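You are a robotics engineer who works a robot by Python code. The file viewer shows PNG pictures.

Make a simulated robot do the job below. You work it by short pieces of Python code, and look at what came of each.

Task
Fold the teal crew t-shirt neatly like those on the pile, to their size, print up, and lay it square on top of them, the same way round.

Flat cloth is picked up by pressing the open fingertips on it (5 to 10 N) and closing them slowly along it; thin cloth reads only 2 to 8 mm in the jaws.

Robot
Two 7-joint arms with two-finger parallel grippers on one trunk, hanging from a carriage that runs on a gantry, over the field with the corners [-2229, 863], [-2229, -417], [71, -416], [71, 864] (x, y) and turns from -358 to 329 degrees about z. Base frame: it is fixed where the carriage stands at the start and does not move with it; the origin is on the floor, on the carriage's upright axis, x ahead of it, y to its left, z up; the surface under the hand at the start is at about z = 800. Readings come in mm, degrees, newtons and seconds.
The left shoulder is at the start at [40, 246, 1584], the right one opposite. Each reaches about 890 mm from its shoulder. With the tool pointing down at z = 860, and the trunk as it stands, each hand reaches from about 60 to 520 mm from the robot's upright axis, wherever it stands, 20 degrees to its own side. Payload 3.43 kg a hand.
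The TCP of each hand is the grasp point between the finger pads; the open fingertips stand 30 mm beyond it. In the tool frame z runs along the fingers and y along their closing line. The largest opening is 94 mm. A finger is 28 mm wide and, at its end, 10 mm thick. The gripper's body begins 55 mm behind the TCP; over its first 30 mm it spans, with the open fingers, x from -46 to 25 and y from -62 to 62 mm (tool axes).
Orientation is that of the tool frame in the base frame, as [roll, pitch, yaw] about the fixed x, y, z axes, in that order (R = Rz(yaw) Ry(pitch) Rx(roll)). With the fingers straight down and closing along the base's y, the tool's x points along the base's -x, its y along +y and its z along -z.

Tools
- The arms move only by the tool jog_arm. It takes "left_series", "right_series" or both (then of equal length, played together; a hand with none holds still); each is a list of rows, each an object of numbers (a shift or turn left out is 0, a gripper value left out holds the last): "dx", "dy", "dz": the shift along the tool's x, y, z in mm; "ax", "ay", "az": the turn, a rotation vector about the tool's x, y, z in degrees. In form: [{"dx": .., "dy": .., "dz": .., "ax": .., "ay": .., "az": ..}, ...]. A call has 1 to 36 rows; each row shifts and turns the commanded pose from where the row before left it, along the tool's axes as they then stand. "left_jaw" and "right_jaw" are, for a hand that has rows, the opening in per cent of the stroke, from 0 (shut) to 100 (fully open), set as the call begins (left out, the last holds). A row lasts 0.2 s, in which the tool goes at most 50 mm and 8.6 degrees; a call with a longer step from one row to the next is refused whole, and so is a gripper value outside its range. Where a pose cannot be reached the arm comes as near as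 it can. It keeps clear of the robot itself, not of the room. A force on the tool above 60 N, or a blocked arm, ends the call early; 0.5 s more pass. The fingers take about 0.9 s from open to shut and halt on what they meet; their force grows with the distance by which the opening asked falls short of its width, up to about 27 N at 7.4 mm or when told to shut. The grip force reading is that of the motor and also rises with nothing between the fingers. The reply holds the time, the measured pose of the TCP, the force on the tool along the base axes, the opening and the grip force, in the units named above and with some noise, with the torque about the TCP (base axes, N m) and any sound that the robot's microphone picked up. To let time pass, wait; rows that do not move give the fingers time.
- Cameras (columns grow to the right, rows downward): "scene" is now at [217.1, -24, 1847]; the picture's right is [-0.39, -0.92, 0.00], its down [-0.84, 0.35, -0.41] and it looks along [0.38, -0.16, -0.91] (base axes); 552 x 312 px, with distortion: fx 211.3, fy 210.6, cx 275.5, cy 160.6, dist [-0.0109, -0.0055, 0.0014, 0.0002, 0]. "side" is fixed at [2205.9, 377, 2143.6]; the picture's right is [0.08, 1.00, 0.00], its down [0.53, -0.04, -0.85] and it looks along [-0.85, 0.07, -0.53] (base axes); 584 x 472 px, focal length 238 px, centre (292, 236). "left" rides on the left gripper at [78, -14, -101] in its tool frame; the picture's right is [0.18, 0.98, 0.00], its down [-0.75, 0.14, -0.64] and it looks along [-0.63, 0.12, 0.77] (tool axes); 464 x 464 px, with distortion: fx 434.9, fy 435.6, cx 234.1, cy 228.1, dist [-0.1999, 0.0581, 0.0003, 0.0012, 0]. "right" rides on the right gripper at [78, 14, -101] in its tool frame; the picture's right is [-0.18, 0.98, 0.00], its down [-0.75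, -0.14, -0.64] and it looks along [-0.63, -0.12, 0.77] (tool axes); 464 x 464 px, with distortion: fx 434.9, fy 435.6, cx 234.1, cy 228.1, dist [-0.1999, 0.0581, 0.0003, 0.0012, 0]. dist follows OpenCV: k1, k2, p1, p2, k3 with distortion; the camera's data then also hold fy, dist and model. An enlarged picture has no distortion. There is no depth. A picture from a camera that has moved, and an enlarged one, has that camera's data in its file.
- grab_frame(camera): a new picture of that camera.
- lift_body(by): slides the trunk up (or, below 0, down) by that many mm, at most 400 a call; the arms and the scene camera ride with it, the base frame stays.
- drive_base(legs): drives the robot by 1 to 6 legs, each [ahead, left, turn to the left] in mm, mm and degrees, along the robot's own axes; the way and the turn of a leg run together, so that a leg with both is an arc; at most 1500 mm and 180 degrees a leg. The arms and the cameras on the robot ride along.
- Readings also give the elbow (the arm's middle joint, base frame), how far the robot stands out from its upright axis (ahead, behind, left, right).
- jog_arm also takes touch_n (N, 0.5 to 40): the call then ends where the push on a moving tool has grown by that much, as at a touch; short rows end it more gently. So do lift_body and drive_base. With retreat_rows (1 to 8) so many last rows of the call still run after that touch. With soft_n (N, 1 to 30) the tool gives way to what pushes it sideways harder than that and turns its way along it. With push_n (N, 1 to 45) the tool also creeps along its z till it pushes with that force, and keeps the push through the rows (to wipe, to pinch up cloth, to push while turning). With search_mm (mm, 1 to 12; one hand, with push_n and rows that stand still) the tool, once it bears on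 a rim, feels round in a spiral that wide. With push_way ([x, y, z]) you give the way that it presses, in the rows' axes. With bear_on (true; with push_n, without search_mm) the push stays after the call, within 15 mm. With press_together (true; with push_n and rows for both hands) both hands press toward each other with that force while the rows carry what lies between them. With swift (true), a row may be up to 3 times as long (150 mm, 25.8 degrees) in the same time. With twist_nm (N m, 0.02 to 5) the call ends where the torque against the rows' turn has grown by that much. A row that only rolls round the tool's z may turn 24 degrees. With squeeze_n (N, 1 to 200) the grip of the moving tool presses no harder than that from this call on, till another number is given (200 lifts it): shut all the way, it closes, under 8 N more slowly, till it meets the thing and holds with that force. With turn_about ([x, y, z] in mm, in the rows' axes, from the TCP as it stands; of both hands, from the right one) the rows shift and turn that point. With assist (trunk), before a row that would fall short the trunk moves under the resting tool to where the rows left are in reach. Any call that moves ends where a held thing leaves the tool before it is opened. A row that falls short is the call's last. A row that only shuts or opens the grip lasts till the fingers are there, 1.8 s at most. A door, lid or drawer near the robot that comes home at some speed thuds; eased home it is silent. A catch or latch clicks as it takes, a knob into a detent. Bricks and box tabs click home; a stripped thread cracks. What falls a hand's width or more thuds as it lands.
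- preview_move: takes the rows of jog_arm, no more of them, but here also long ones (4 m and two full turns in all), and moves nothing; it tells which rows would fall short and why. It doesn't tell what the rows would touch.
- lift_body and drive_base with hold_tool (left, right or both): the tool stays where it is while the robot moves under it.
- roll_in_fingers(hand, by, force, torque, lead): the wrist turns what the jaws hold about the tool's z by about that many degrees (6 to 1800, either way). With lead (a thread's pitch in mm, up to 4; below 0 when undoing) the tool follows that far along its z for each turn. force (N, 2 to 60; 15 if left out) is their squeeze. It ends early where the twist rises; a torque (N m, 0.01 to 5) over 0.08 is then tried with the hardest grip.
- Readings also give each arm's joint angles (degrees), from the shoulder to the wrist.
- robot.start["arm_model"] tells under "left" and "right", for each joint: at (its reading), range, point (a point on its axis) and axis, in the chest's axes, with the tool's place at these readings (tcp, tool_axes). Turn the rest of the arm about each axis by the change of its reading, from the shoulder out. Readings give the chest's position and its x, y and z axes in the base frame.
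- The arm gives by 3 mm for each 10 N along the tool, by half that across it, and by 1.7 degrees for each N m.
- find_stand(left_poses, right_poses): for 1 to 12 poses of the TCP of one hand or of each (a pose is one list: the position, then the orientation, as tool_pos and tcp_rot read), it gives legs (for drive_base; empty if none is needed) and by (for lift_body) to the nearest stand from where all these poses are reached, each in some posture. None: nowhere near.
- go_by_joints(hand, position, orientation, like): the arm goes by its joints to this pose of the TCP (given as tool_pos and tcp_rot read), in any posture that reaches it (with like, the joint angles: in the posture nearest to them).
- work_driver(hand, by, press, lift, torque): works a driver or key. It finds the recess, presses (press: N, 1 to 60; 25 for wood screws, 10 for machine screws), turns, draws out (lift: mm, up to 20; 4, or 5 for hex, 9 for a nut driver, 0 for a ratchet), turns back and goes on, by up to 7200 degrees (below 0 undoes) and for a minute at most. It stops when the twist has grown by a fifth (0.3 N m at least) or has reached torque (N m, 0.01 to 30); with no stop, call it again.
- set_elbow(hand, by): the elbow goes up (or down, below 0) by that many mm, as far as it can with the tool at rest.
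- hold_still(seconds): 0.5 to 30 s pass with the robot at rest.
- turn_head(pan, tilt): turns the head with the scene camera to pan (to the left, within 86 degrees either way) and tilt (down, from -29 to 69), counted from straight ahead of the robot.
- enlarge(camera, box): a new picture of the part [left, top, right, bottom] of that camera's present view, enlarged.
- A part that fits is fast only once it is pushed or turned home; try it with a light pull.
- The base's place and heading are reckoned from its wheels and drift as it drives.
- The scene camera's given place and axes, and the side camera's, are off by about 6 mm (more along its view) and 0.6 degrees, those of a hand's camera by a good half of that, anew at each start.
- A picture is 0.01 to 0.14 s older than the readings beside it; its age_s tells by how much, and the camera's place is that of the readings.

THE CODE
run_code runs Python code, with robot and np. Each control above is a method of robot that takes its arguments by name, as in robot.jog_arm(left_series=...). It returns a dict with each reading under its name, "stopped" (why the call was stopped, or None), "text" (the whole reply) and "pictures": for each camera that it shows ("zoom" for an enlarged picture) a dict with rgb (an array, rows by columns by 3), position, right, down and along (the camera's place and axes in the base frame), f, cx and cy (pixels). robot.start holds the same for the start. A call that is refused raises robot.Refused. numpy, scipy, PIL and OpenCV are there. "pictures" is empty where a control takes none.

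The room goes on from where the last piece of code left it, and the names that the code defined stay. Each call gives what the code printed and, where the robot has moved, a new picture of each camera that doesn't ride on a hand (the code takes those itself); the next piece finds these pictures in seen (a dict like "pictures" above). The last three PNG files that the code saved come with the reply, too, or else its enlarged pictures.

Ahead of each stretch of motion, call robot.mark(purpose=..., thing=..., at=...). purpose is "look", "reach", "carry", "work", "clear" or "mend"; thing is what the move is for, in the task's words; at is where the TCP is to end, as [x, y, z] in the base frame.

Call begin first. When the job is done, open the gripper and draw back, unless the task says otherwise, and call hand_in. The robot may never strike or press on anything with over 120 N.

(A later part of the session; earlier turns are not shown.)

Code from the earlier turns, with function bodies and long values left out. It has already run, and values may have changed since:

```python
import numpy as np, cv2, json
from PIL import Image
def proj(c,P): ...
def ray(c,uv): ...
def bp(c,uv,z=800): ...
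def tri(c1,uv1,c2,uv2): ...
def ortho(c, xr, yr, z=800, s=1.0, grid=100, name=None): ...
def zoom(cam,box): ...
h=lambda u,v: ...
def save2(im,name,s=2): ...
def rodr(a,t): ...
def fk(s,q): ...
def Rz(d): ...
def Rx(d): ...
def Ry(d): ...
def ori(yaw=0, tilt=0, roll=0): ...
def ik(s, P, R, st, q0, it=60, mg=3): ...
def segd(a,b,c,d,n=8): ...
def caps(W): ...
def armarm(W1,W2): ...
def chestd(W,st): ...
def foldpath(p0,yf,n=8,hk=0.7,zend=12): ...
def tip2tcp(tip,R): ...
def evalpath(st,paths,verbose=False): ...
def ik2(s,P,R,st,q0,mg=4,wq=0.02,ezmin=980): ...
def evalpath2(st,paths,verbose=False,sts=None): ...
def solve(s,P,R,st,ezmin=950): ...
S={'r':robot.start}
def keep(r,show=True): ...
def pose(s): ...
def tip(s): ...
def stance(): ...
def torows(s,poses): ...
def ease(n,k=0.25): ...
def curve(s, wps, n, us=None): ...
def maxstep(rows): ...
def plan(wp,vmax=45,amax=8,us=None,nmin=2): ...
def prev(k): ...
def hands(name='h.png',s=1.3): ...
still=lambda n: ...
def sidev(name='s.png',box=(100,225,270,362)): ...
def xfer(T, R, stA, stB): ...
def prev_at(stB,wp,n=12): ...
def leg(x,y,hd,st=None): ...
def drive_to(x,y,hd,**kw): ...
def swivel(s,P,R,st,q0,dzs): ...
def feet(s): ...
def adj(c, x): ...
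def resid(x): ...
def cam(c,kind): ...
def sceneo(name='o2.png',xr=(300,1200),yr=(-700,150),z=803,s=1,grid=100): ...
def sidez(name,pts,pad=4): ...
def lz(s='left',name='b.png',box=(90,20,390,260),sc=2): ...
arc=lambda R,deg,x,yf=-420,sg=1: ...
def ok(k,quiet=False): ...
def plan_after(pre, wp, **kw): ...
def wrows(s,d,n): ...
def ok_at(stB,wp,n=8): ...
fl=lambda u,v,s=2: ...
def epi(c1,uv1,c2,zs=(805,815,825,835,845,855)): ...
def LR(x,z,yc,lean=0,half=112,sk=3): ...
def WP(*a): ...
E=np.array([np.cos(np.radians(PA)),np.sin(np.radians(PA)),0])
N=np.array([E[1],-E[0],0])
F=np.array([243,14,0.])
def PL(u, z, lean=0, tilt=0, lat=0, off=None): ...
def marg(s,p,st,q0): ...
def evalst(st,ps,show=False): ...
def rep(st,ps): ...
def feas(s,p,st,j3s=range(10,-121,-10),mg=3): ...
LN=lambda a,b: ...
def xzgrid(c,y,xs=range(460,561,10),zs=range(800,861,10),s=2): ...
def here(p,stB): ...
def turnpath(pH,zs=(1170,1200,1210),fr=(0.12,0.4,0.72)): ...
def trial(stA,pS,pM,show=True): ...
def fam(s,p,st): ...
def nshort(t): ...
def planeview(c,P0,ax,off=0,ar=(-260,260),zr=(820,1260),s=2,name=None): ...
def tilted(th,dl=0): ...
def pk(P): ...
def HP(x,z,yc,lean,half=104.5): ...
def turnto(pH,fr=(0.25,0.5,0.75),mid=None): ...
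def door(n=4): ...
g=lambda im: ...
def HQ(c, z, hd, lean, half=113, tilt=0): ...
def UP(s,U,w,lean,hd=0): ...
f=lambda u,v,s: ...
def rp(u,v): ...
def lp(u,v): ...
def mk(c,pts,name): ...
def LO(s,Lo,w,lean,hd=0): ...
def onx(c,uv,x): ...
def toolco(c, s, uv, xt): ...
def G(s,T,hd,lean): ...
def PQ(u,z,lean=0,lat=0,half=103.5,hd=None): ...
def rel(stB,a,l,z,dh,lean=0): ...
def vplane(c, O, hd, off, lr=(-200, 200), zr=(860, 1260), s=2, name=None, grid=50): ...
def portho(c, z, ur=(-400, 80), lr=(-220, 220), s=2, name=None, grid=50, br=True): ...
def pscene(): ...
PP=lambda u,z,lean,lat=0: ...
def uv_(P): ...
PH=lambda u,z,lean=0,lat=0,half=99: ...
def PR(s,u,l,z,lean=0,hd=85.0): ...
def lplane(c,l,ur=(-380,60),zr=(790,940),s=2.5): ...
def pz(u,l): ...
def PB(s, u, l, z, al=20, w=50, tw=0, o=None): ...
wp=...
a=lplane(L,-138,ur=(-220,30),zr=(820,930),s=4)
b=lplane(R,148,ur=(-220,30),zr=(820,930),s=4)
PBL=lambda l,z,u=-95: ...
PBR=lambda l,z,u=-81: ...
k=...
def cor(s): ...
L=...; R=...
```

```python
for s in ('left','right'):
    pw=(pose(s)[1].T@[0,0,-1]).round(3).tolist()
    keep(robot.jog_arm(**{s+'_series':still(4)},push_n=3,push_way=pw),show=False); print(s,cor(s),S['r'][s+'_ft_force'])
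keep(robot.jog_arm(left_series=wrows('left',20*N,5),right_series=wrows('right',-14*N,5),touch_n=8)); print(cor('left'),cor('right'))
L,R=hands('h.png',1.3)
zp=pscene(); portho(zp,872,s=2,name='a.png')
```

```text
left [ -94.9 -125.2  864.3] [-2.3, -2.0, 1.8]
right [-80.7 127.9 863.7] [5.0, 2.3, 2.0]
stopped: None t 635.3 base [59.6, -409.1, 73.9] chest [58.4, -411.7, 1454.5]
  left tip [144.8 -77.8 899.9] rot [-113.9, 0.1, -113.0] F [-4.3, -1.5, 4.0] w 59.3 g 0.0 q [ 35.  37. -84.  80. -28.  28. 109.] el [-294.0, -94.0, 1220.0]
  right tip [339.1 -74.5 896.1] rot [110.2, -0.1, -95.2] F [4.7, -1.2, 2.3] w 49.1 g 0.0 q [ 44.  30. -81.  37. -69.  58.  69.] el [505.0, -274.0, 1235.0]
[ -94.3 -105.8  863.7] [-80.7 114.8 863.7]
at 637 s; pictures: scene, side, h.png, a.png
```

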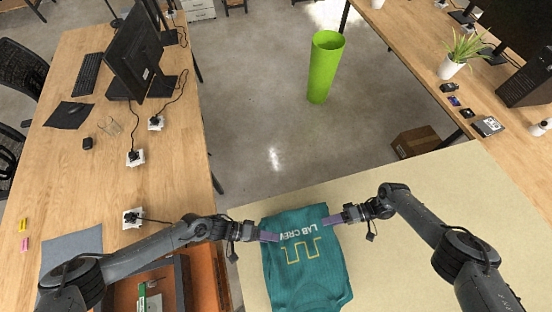

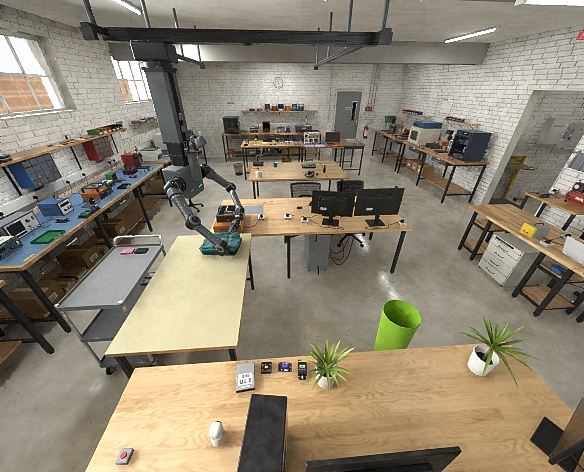

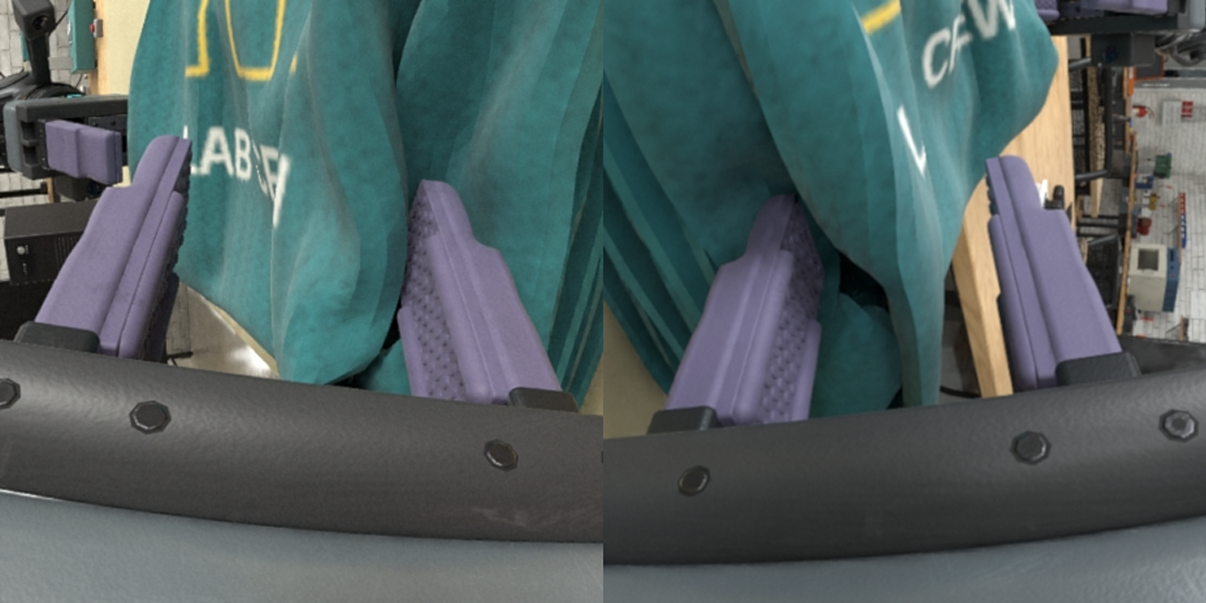

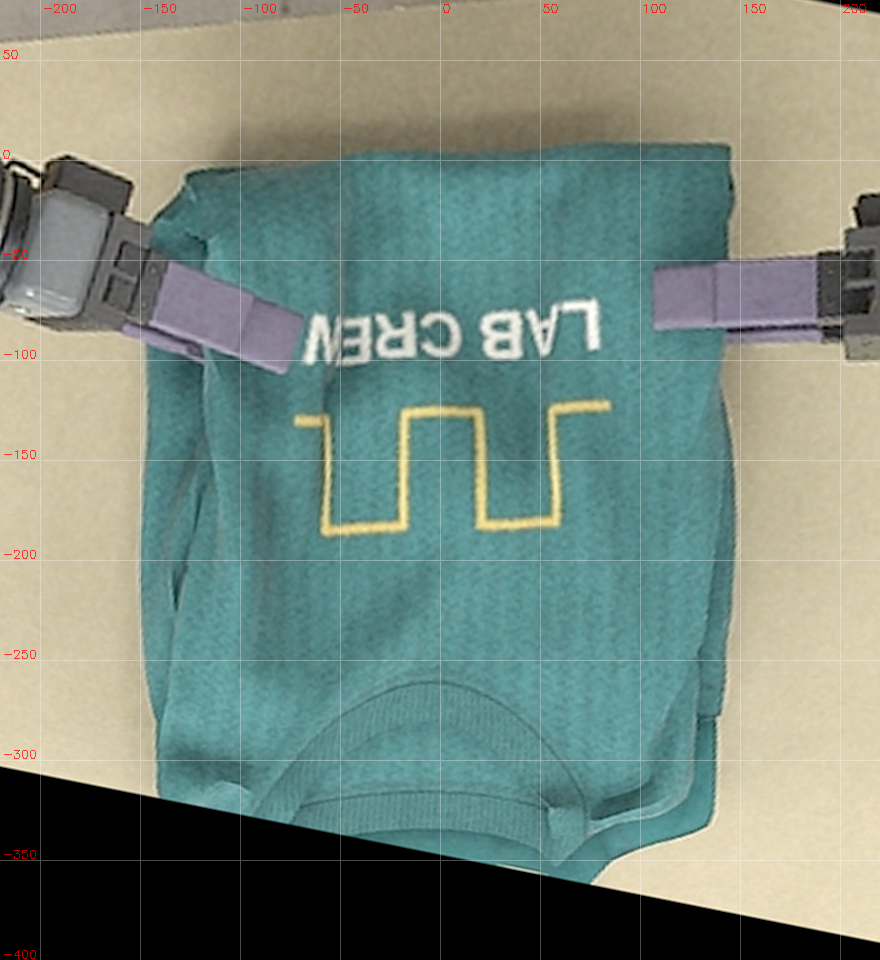

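```python
keep(robot.jog_arm(left_series=wrows('left',22*N,6),right_series=wrows('right',-18*N,6),touch_n=8)); print(cor('left'),cor('right'))
L,R=hands('h.png',1.3)
zp=pscene(); portho(zp,872,s=2,name='a.png')
sz=sidez('s.png',[[100,-380,800],[450,-380,800],[450,100,800],[100,100,950],[450,-380,950]])
```

```text
stopped: None t 642.8 base [59.6, -409.1, 73.9] chest [58.5, -411.7, 1454.5]
  left tip [167.3 -79.4 900. ] rot [-113.9, 0.1, -113.0] F [-3.5, -1.4, 2.5] w 59.3 g 0.1 q [ 35.  34. -84.  78. -28.  27. 109.] el [-278.0, -93.0, 1213.0]
  right tip [320.8 -73.  896. ] rot [110.2, -0.1, -95.2] F [4.9, -0.4, 2.5] w 49.0 g 0.2 q [ 41.  31. -75.  41. -69.  52.  70.] el [505.0, -284.0, 1228.0]
[-94.  -83.2 863.8] [-80.6  96.4 863.7]
at 643 s; pictures: scene, side, h.png, a.png, s.png
```

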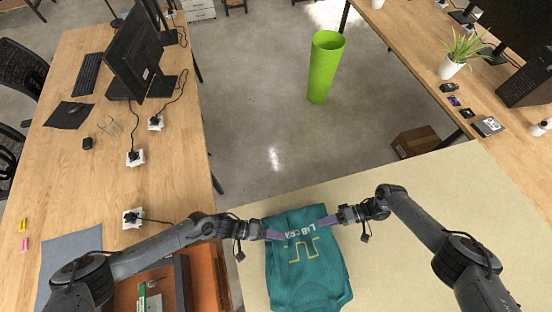

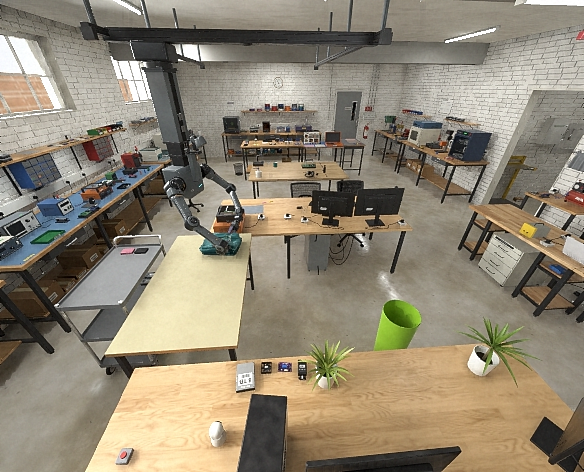

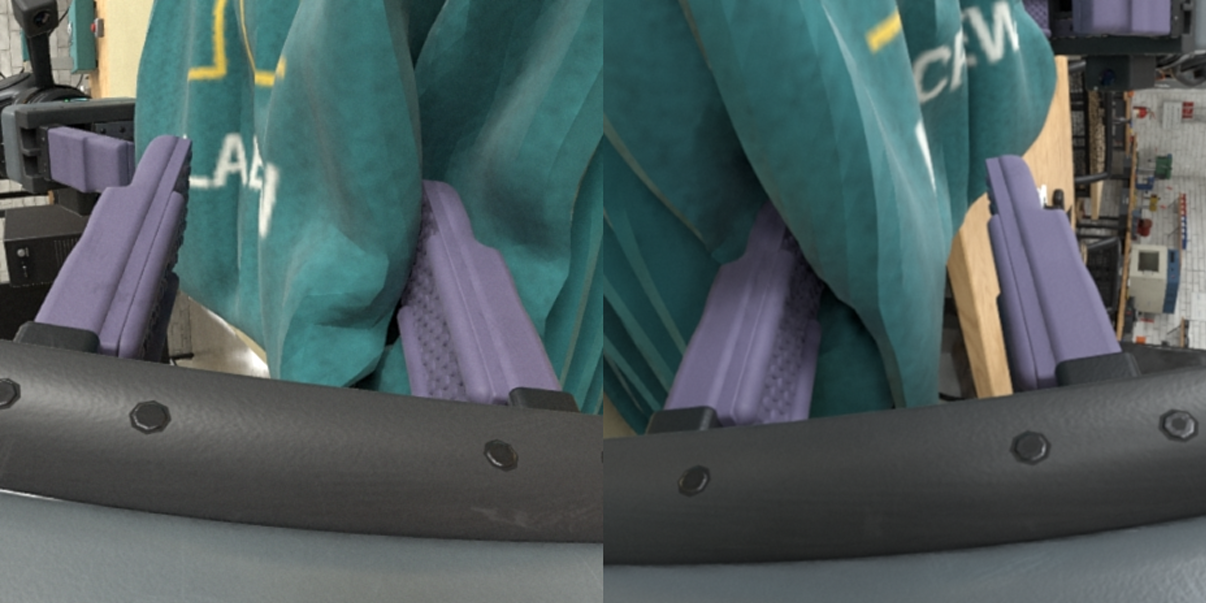

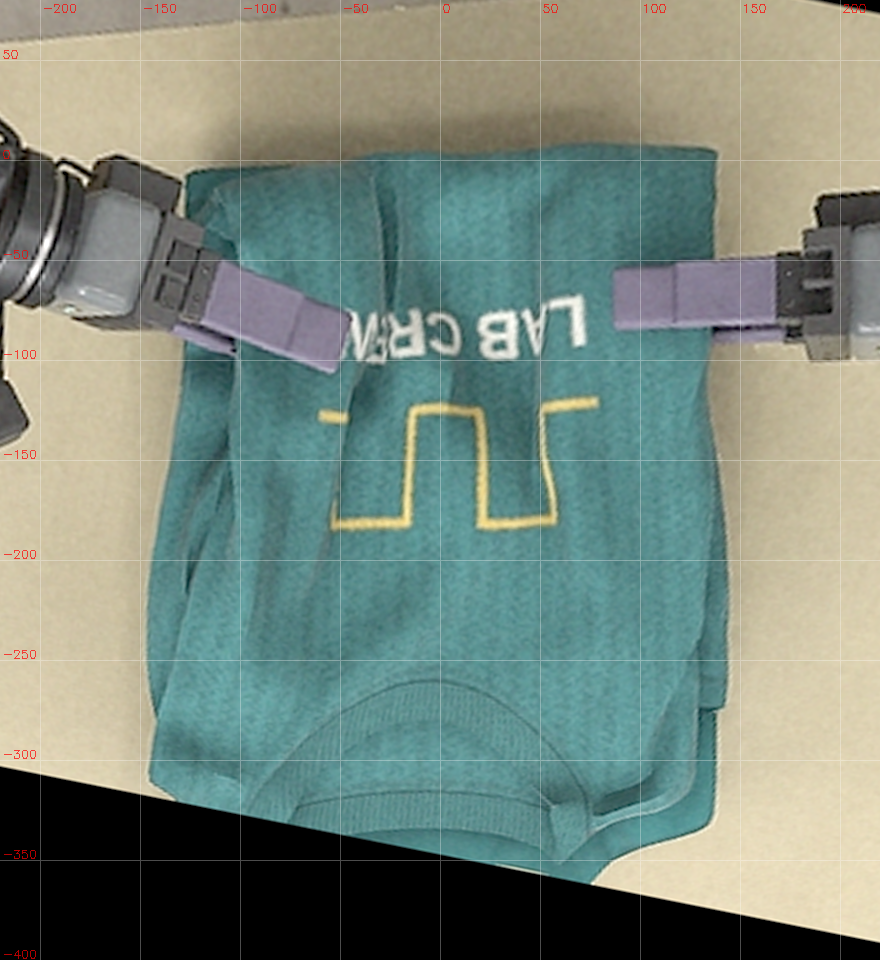

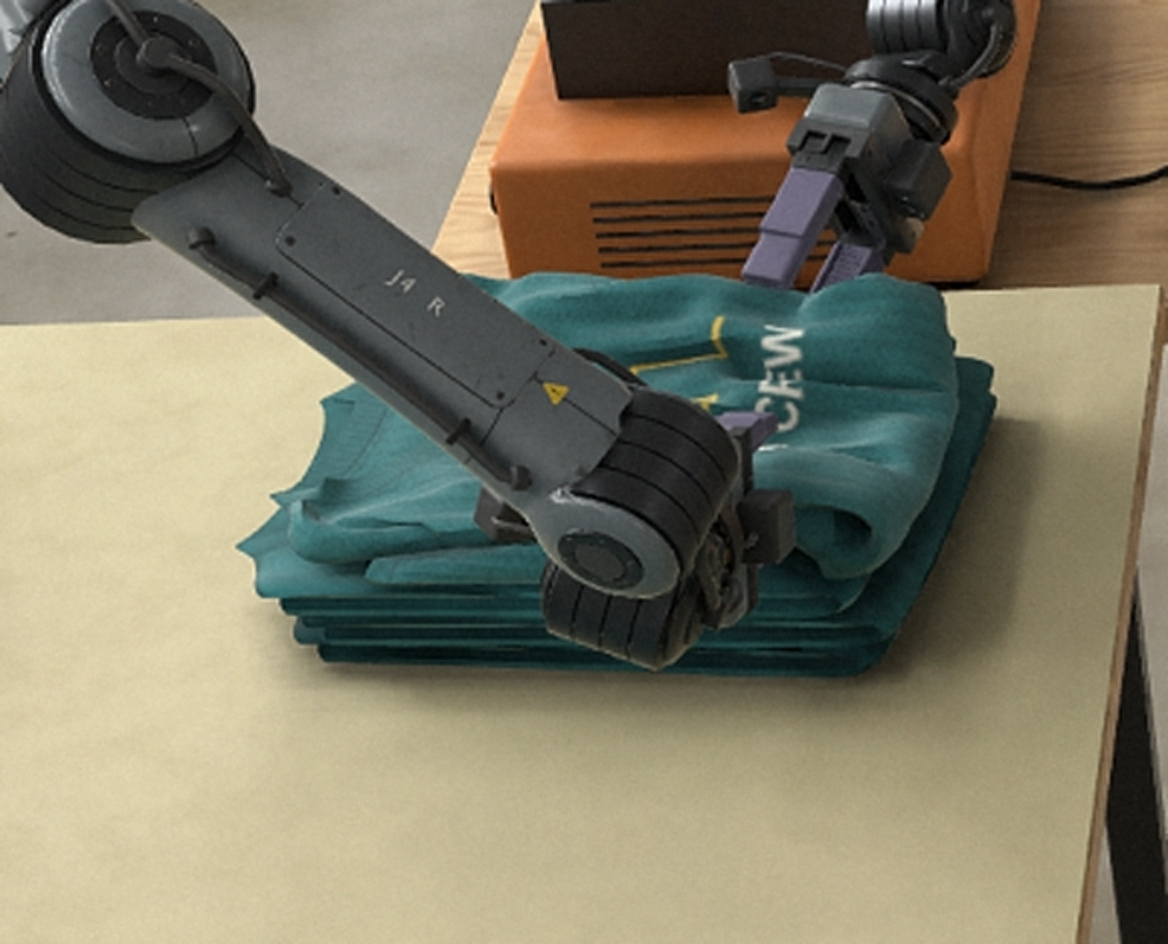

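```python
import inspect
print(cor('left'),cor('right'))
zp=pscene(); portho(zp,872,s=2,name='a.png')
hands('h.png',1.3)
sidez('s.png',[[100,-380,800],[450,-380,800],[450,100,800],[100,100,950],[450,-380,950]])
```

```text
[-94.  -83.2 863.8] [-80.6  96.4 863.7]
at 643 s; pictures: a.png, h.png, s.png
```

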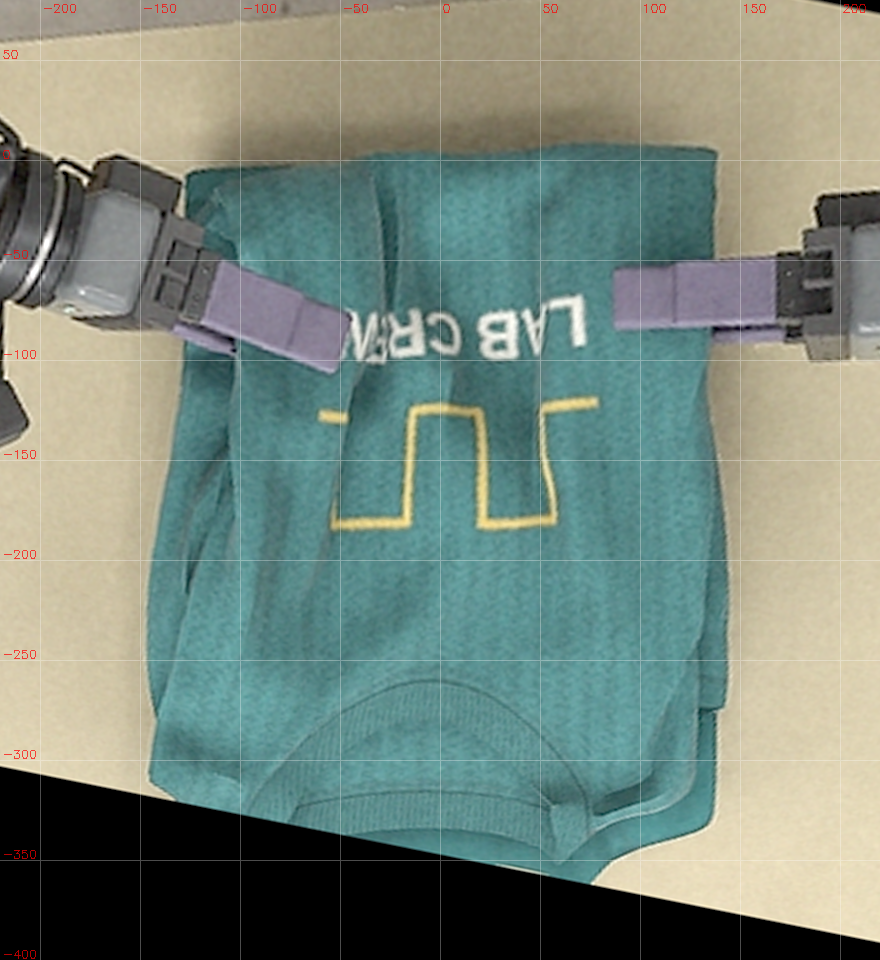

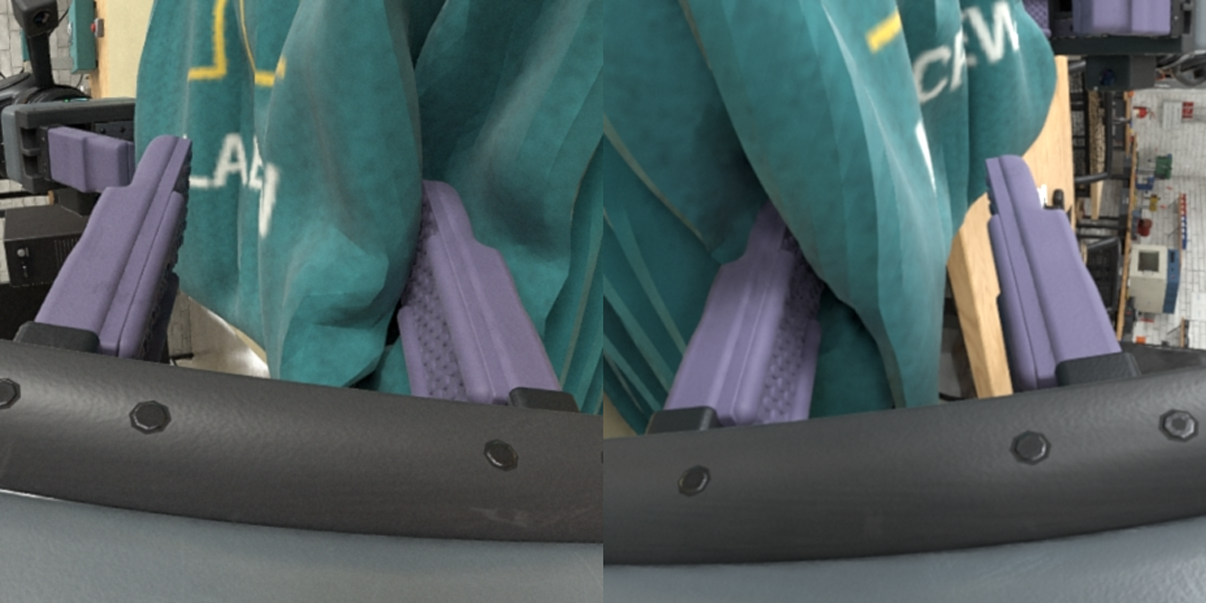

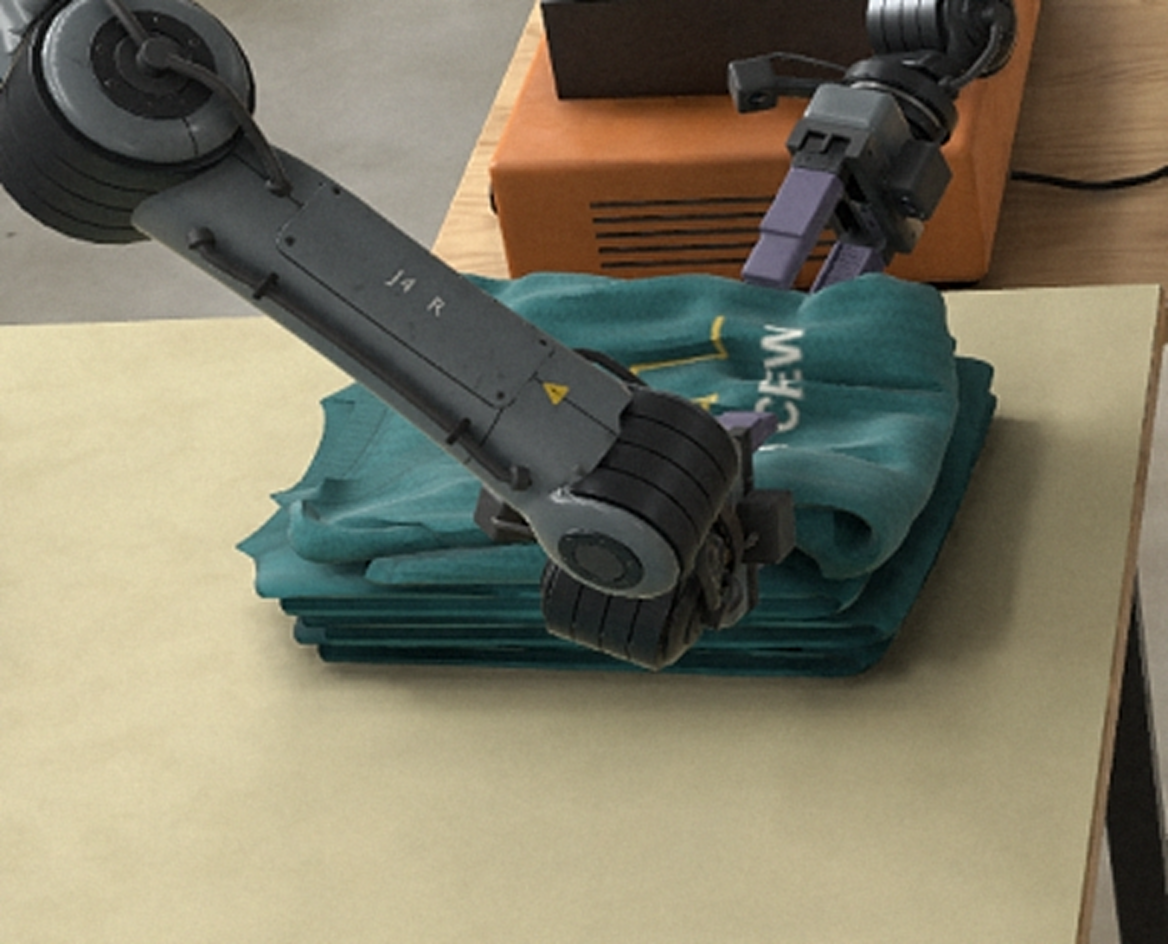

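```python
zl=zoom('left',[220,80,420,300]); zr=zoom('right',[40,100,260,330])
a=Image.fromarray(g(zl['rgb'])).resize((700,770)); b=Image.fromarray(g(zr['rgb'])).resize((737,770))
Image.fromarray(np.hstack([np.array(a),np.array(b)])).save('z.png')
print(pose('left')[0],tip('left'),uv_(tip('left')),uv_(tip('right')))
print(S['r']['left_ft_force'],S['r']['right_ft_force'])
```

```text
[142.  -68.7 912.2] [167.25554473 -79.39729758 900.04577091] [-99.2 -68.  900. ] [-80.4  84.5 896. ]
[-3.5, -1.4, 2.5] [4.9, -0.4, 2.5]
at 643 s; pictures: z.png
```

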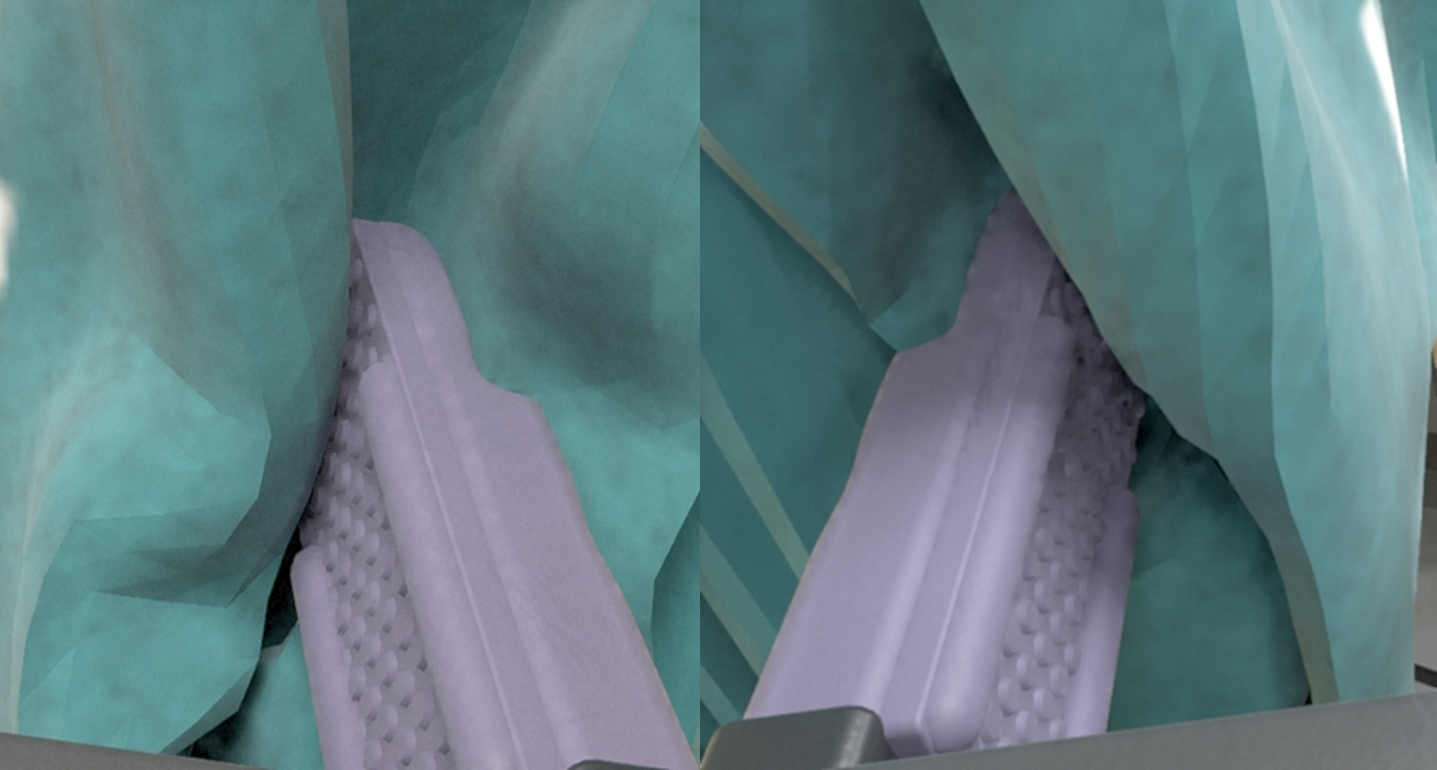

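```python
robot.mark(purpose='work',thing='teal crew t-shirt: hold the top half by its side edges and draw it flat',at=list(map(float,pose('left')[0]+[0,0,-6])))
k={s+'_series':still(3)+wrows(s,[0,0,-6],3)+still(1) for s in ('left','right')}
r=keep(robot.jog_arm(**k,left_jaw=0,right_jaw=0,squeeze_n=8))
print(cor('left'),cor('right'))
zp=pscene(); portho(zp,885,s=2,name='a.png')
hands('h.png',1.3)
```

```text
stopped: None t 648.1 base [59.6, -409.1, 73.9] chest [58.4, -411.9, 1454.5]
  left tip [167.7 -80.4 894.3] rot [-113.9, 0.1, -113.0] F [-1.3, -2.4, 0.0] w 7.0 g 11.5 q [ 35.  34. -84.  77. -28.  28. 109.] el [-274.0, -94.0, 1211.0]
  right tip [319.9 -72.5 889.6] rot [110.1, -0.1, -95.1] F [1.6, -0.1, 0.7] w 9.0 g 7.5 q [ 42.  29. -78.  37. -68.  55.  69.] el [497.0, -275.0, 1228.0]
[-98.4 -72.7 882. ] [-80.1  88.6 876. ]
at 650 s; pictures: scene, side, a.png, h.png
```

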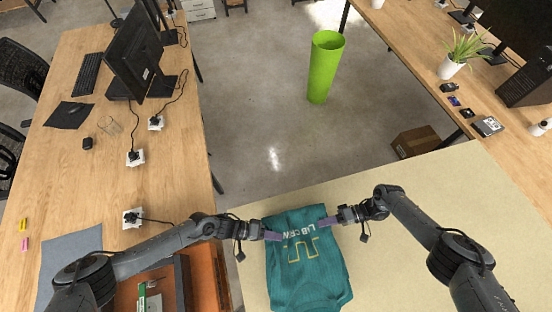

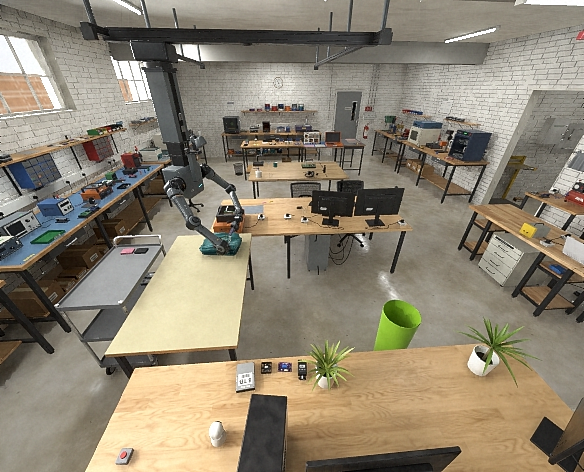

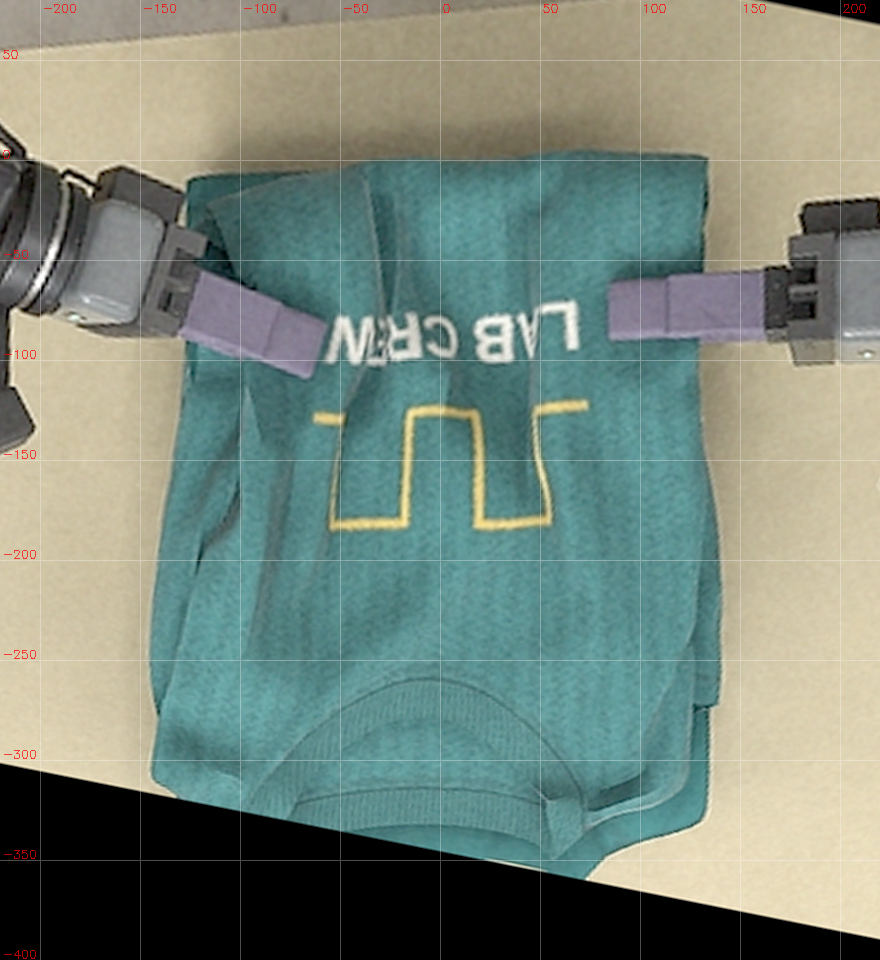

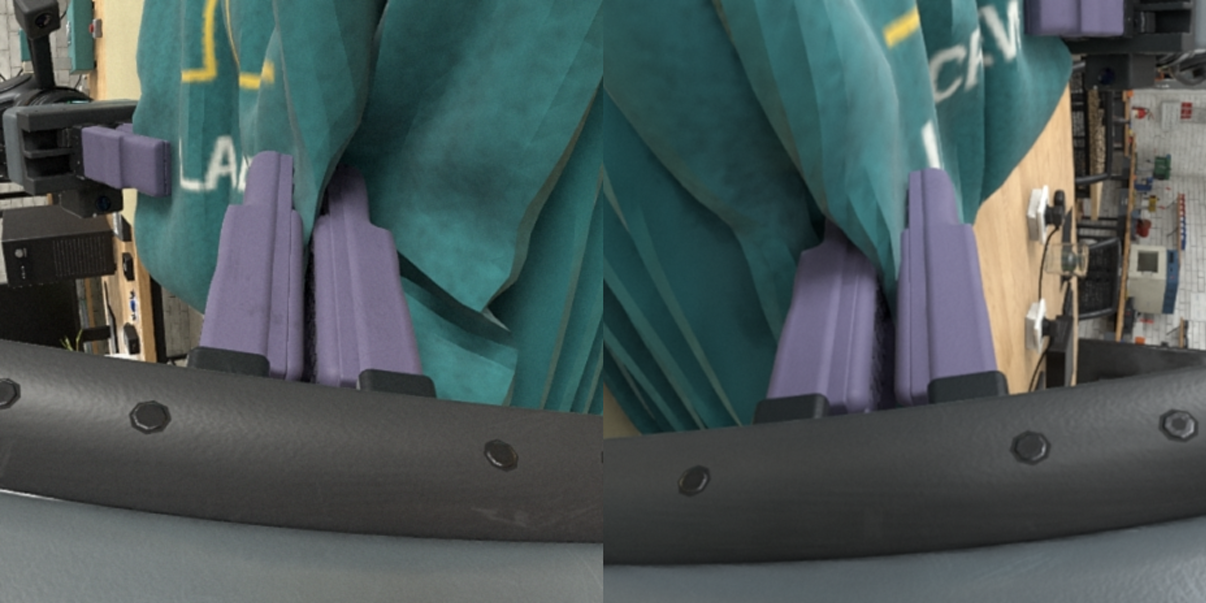

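```python
dl=-32*N+2*E+[0,0,2]; dr=11*N+[0,0,5]
robot.mark(purpose='work',thing='teal crew t-shirt: draw the top half flat',at=list(map(float,pose('left')[0]+dl)))
k={'left_series':wrows('left',dl,6)+still(2),'right_series':wrows('right',dr,6)+still(2)}
if ok(k):
    r=keep(robot.jog_arm(**k))
print(cor('left'),cor('right'))
zp=pscene(); portho(zp,885,s=2,name='a.png')
hands('h.png',1.3)
sidez('s.png',[[100,-380,800],[450,-380,800],[450,100,800],[100,100,950],[450,-380,950]]);
```

```text
rows 8 every row is in reach
stopped: None t 651.8 base [59.6, -409.1, 73.9] chest [58.5, -411.9, 1454.5]
  left tip [135.8 -75.9 895.8] rot [-113.9, 0.1, -113.0] F [0.1, -1.5, -1.2] w 7.0 g 12.0 q [ 34.  38. -83.  79. -29.  30. 107.] el [-297.0, -97.0, 1219.0]
  right tip [330.8 -73.3 894.7] rot [110.1, -0.1, -95.2] F [-0.1, 0.2, -1.5] w 9.0 g 7.6 q [ 43.  30. -80.  37. -69.  57.  69.] el [502.0, -275.0, 1232.0]
[ -96.5 -104.9  883.5] [-80.   99.5 881.1]
at 652 s; pictures: scene, side, a.png, h.png, s.png
```

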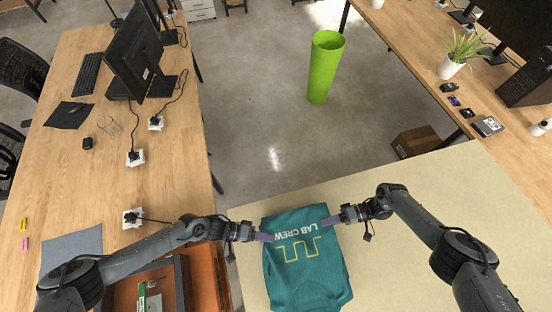

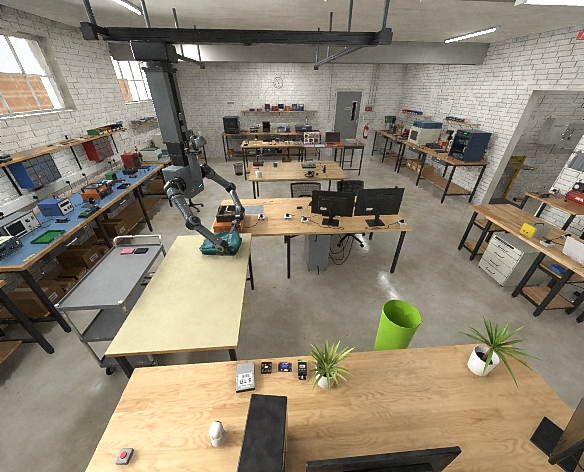

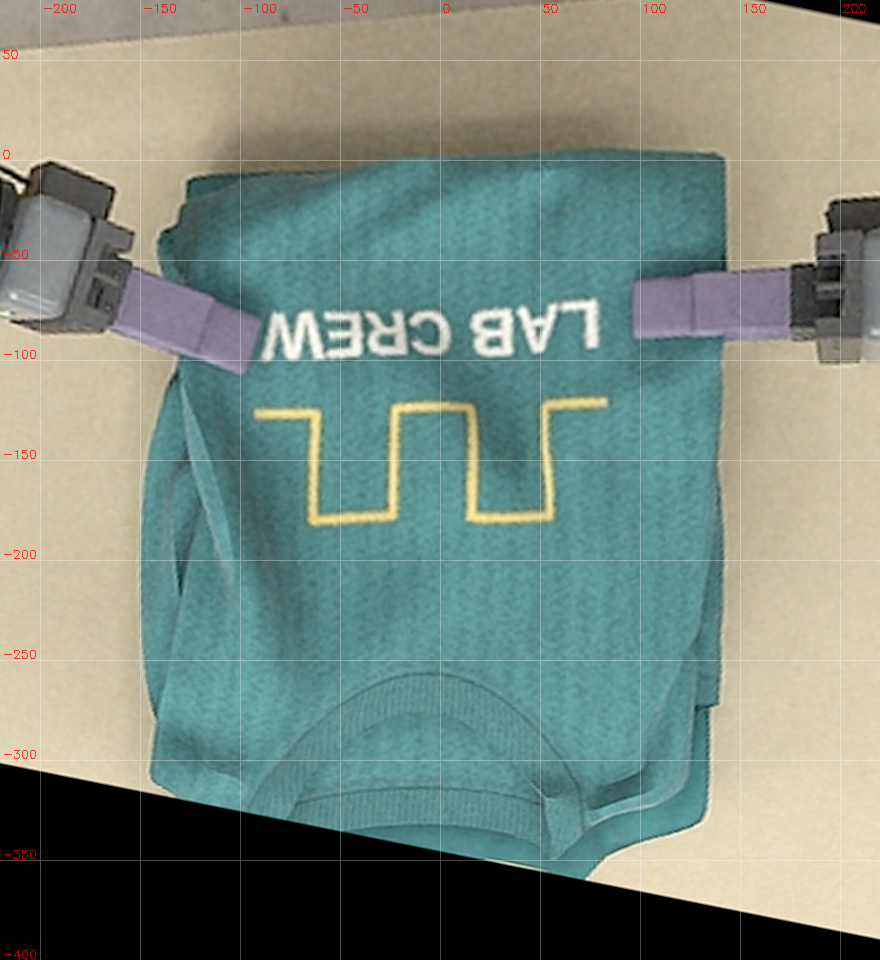

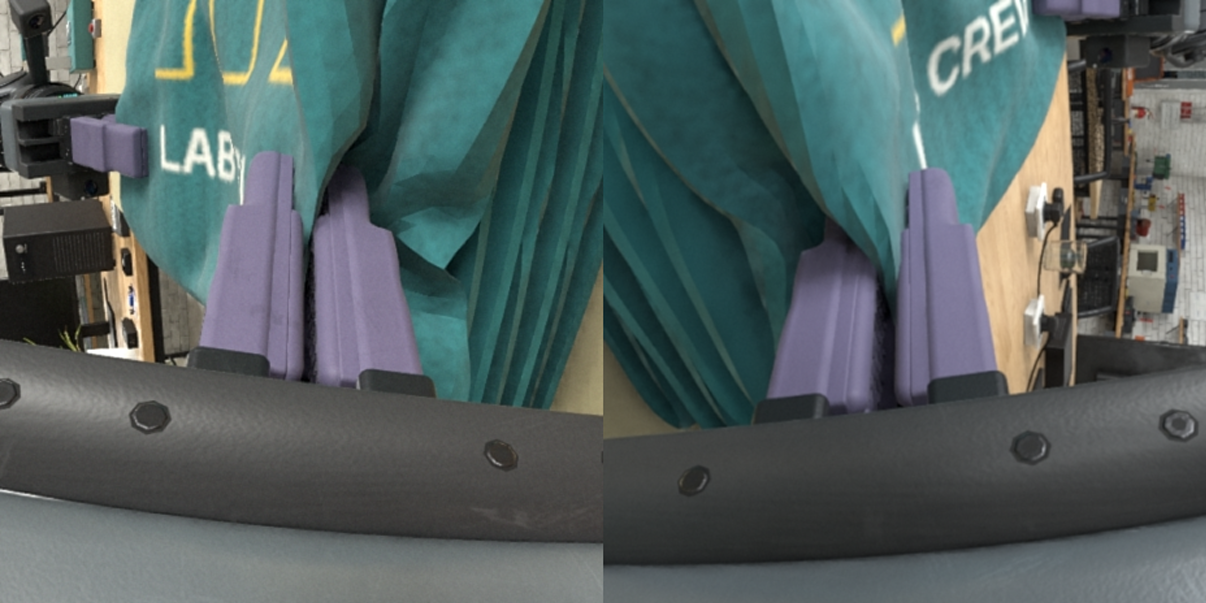

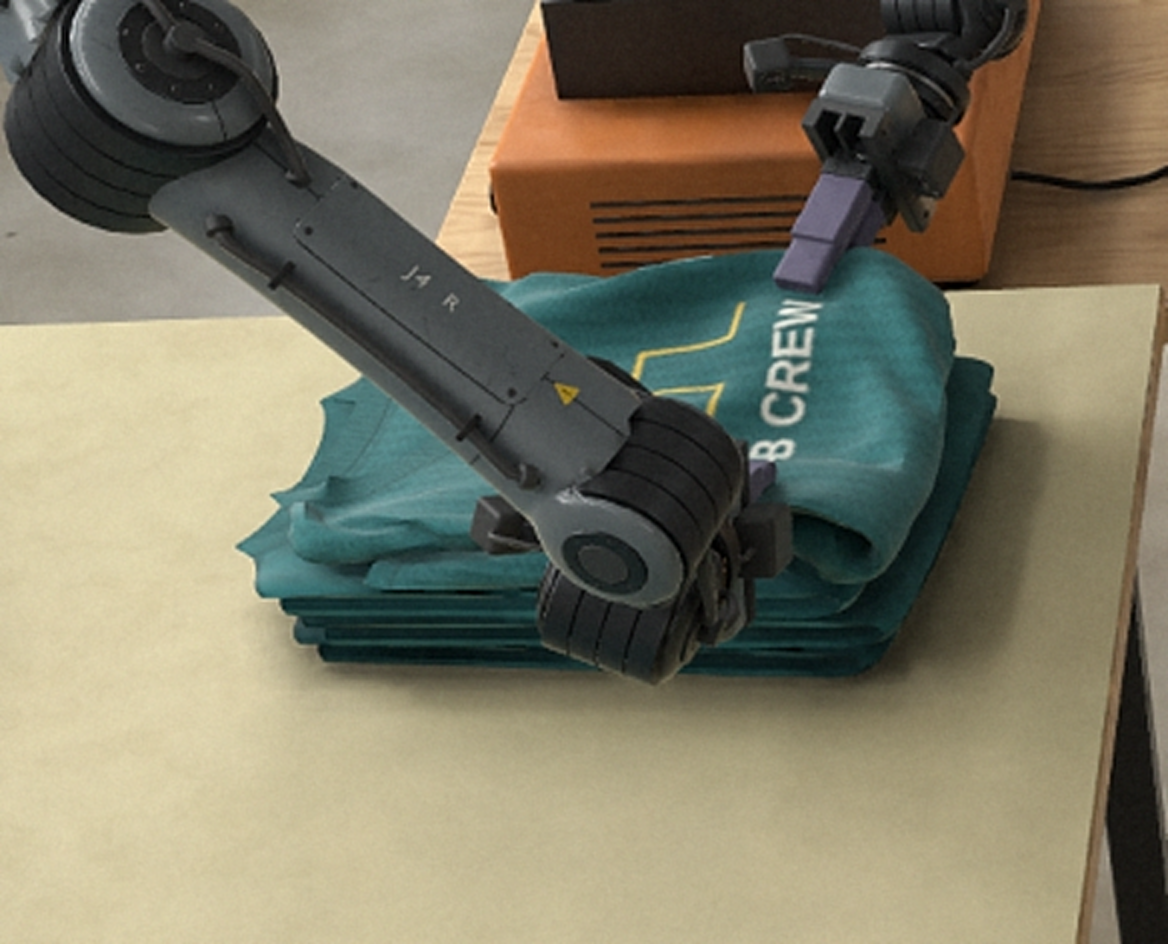

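```python
def outrows(s,d,n):
    P,R_=pose(s); return wrows(s,-d*R_[:,2],n)
endl=pose('left')[0]-70*pose('left')[1][:,2]+[0,0,3]
robot.mark(purpose='clear',thing='teal crew t-shirt',at=list(map(float,endl)))
k={'left_series':wrows('left',[0,0,3],2)+still(1)+outrows('left',36,5)+outrows('left',34,2),
   'right_series':wrows('right',[0,0,4],2)+still(1)+outrows('right',48,5)+outrows('right',36,2)}
if ok(k):
    r=keep(robot.jog_arm(**k,left_jaw=25,right_jaw=26,squeeze_n=200))
print(cor('left'),cor('right'))
zp=pscene(); portho(zp,878,s=2,name='a.png')
hands('h.png',1.3)
sidez('s.png',[[100,-380,800],[450,-380,800],[450,100,800],[100,100,950],[450,-380,950]]);
```

```text
rows 10 every row is in reach
stopped: None t 654.5 base [59.6, -409.1, 73.9] chest [58.4, -411.9, 1454.6]
  left tip [ 76.4 -49.9 926.8] rot [-113.9, 0.1, -112.9] F [-0.3, -1.3, 0.6] w 24.0 g 0.0 q [ 37.  47. -83.  84. -31.  34. 108.] el [-341.0, -93.0, 1254.0]
  right tip [409.4 -81.4 927.9] rot [110.1, -0.1, -95.2] F [0.8, 1.3, -1.0] w 24.0 g 0.0 q [ 52.  35. -98.  37. -66.  73.  70.] el [532.0, -269.0, 1268.0]
[ -74.2 -169.4  906.7] [-81.8 181.1 907.2]
at 654 s; pictures: scene, side, a.png, h.png, s.png
```

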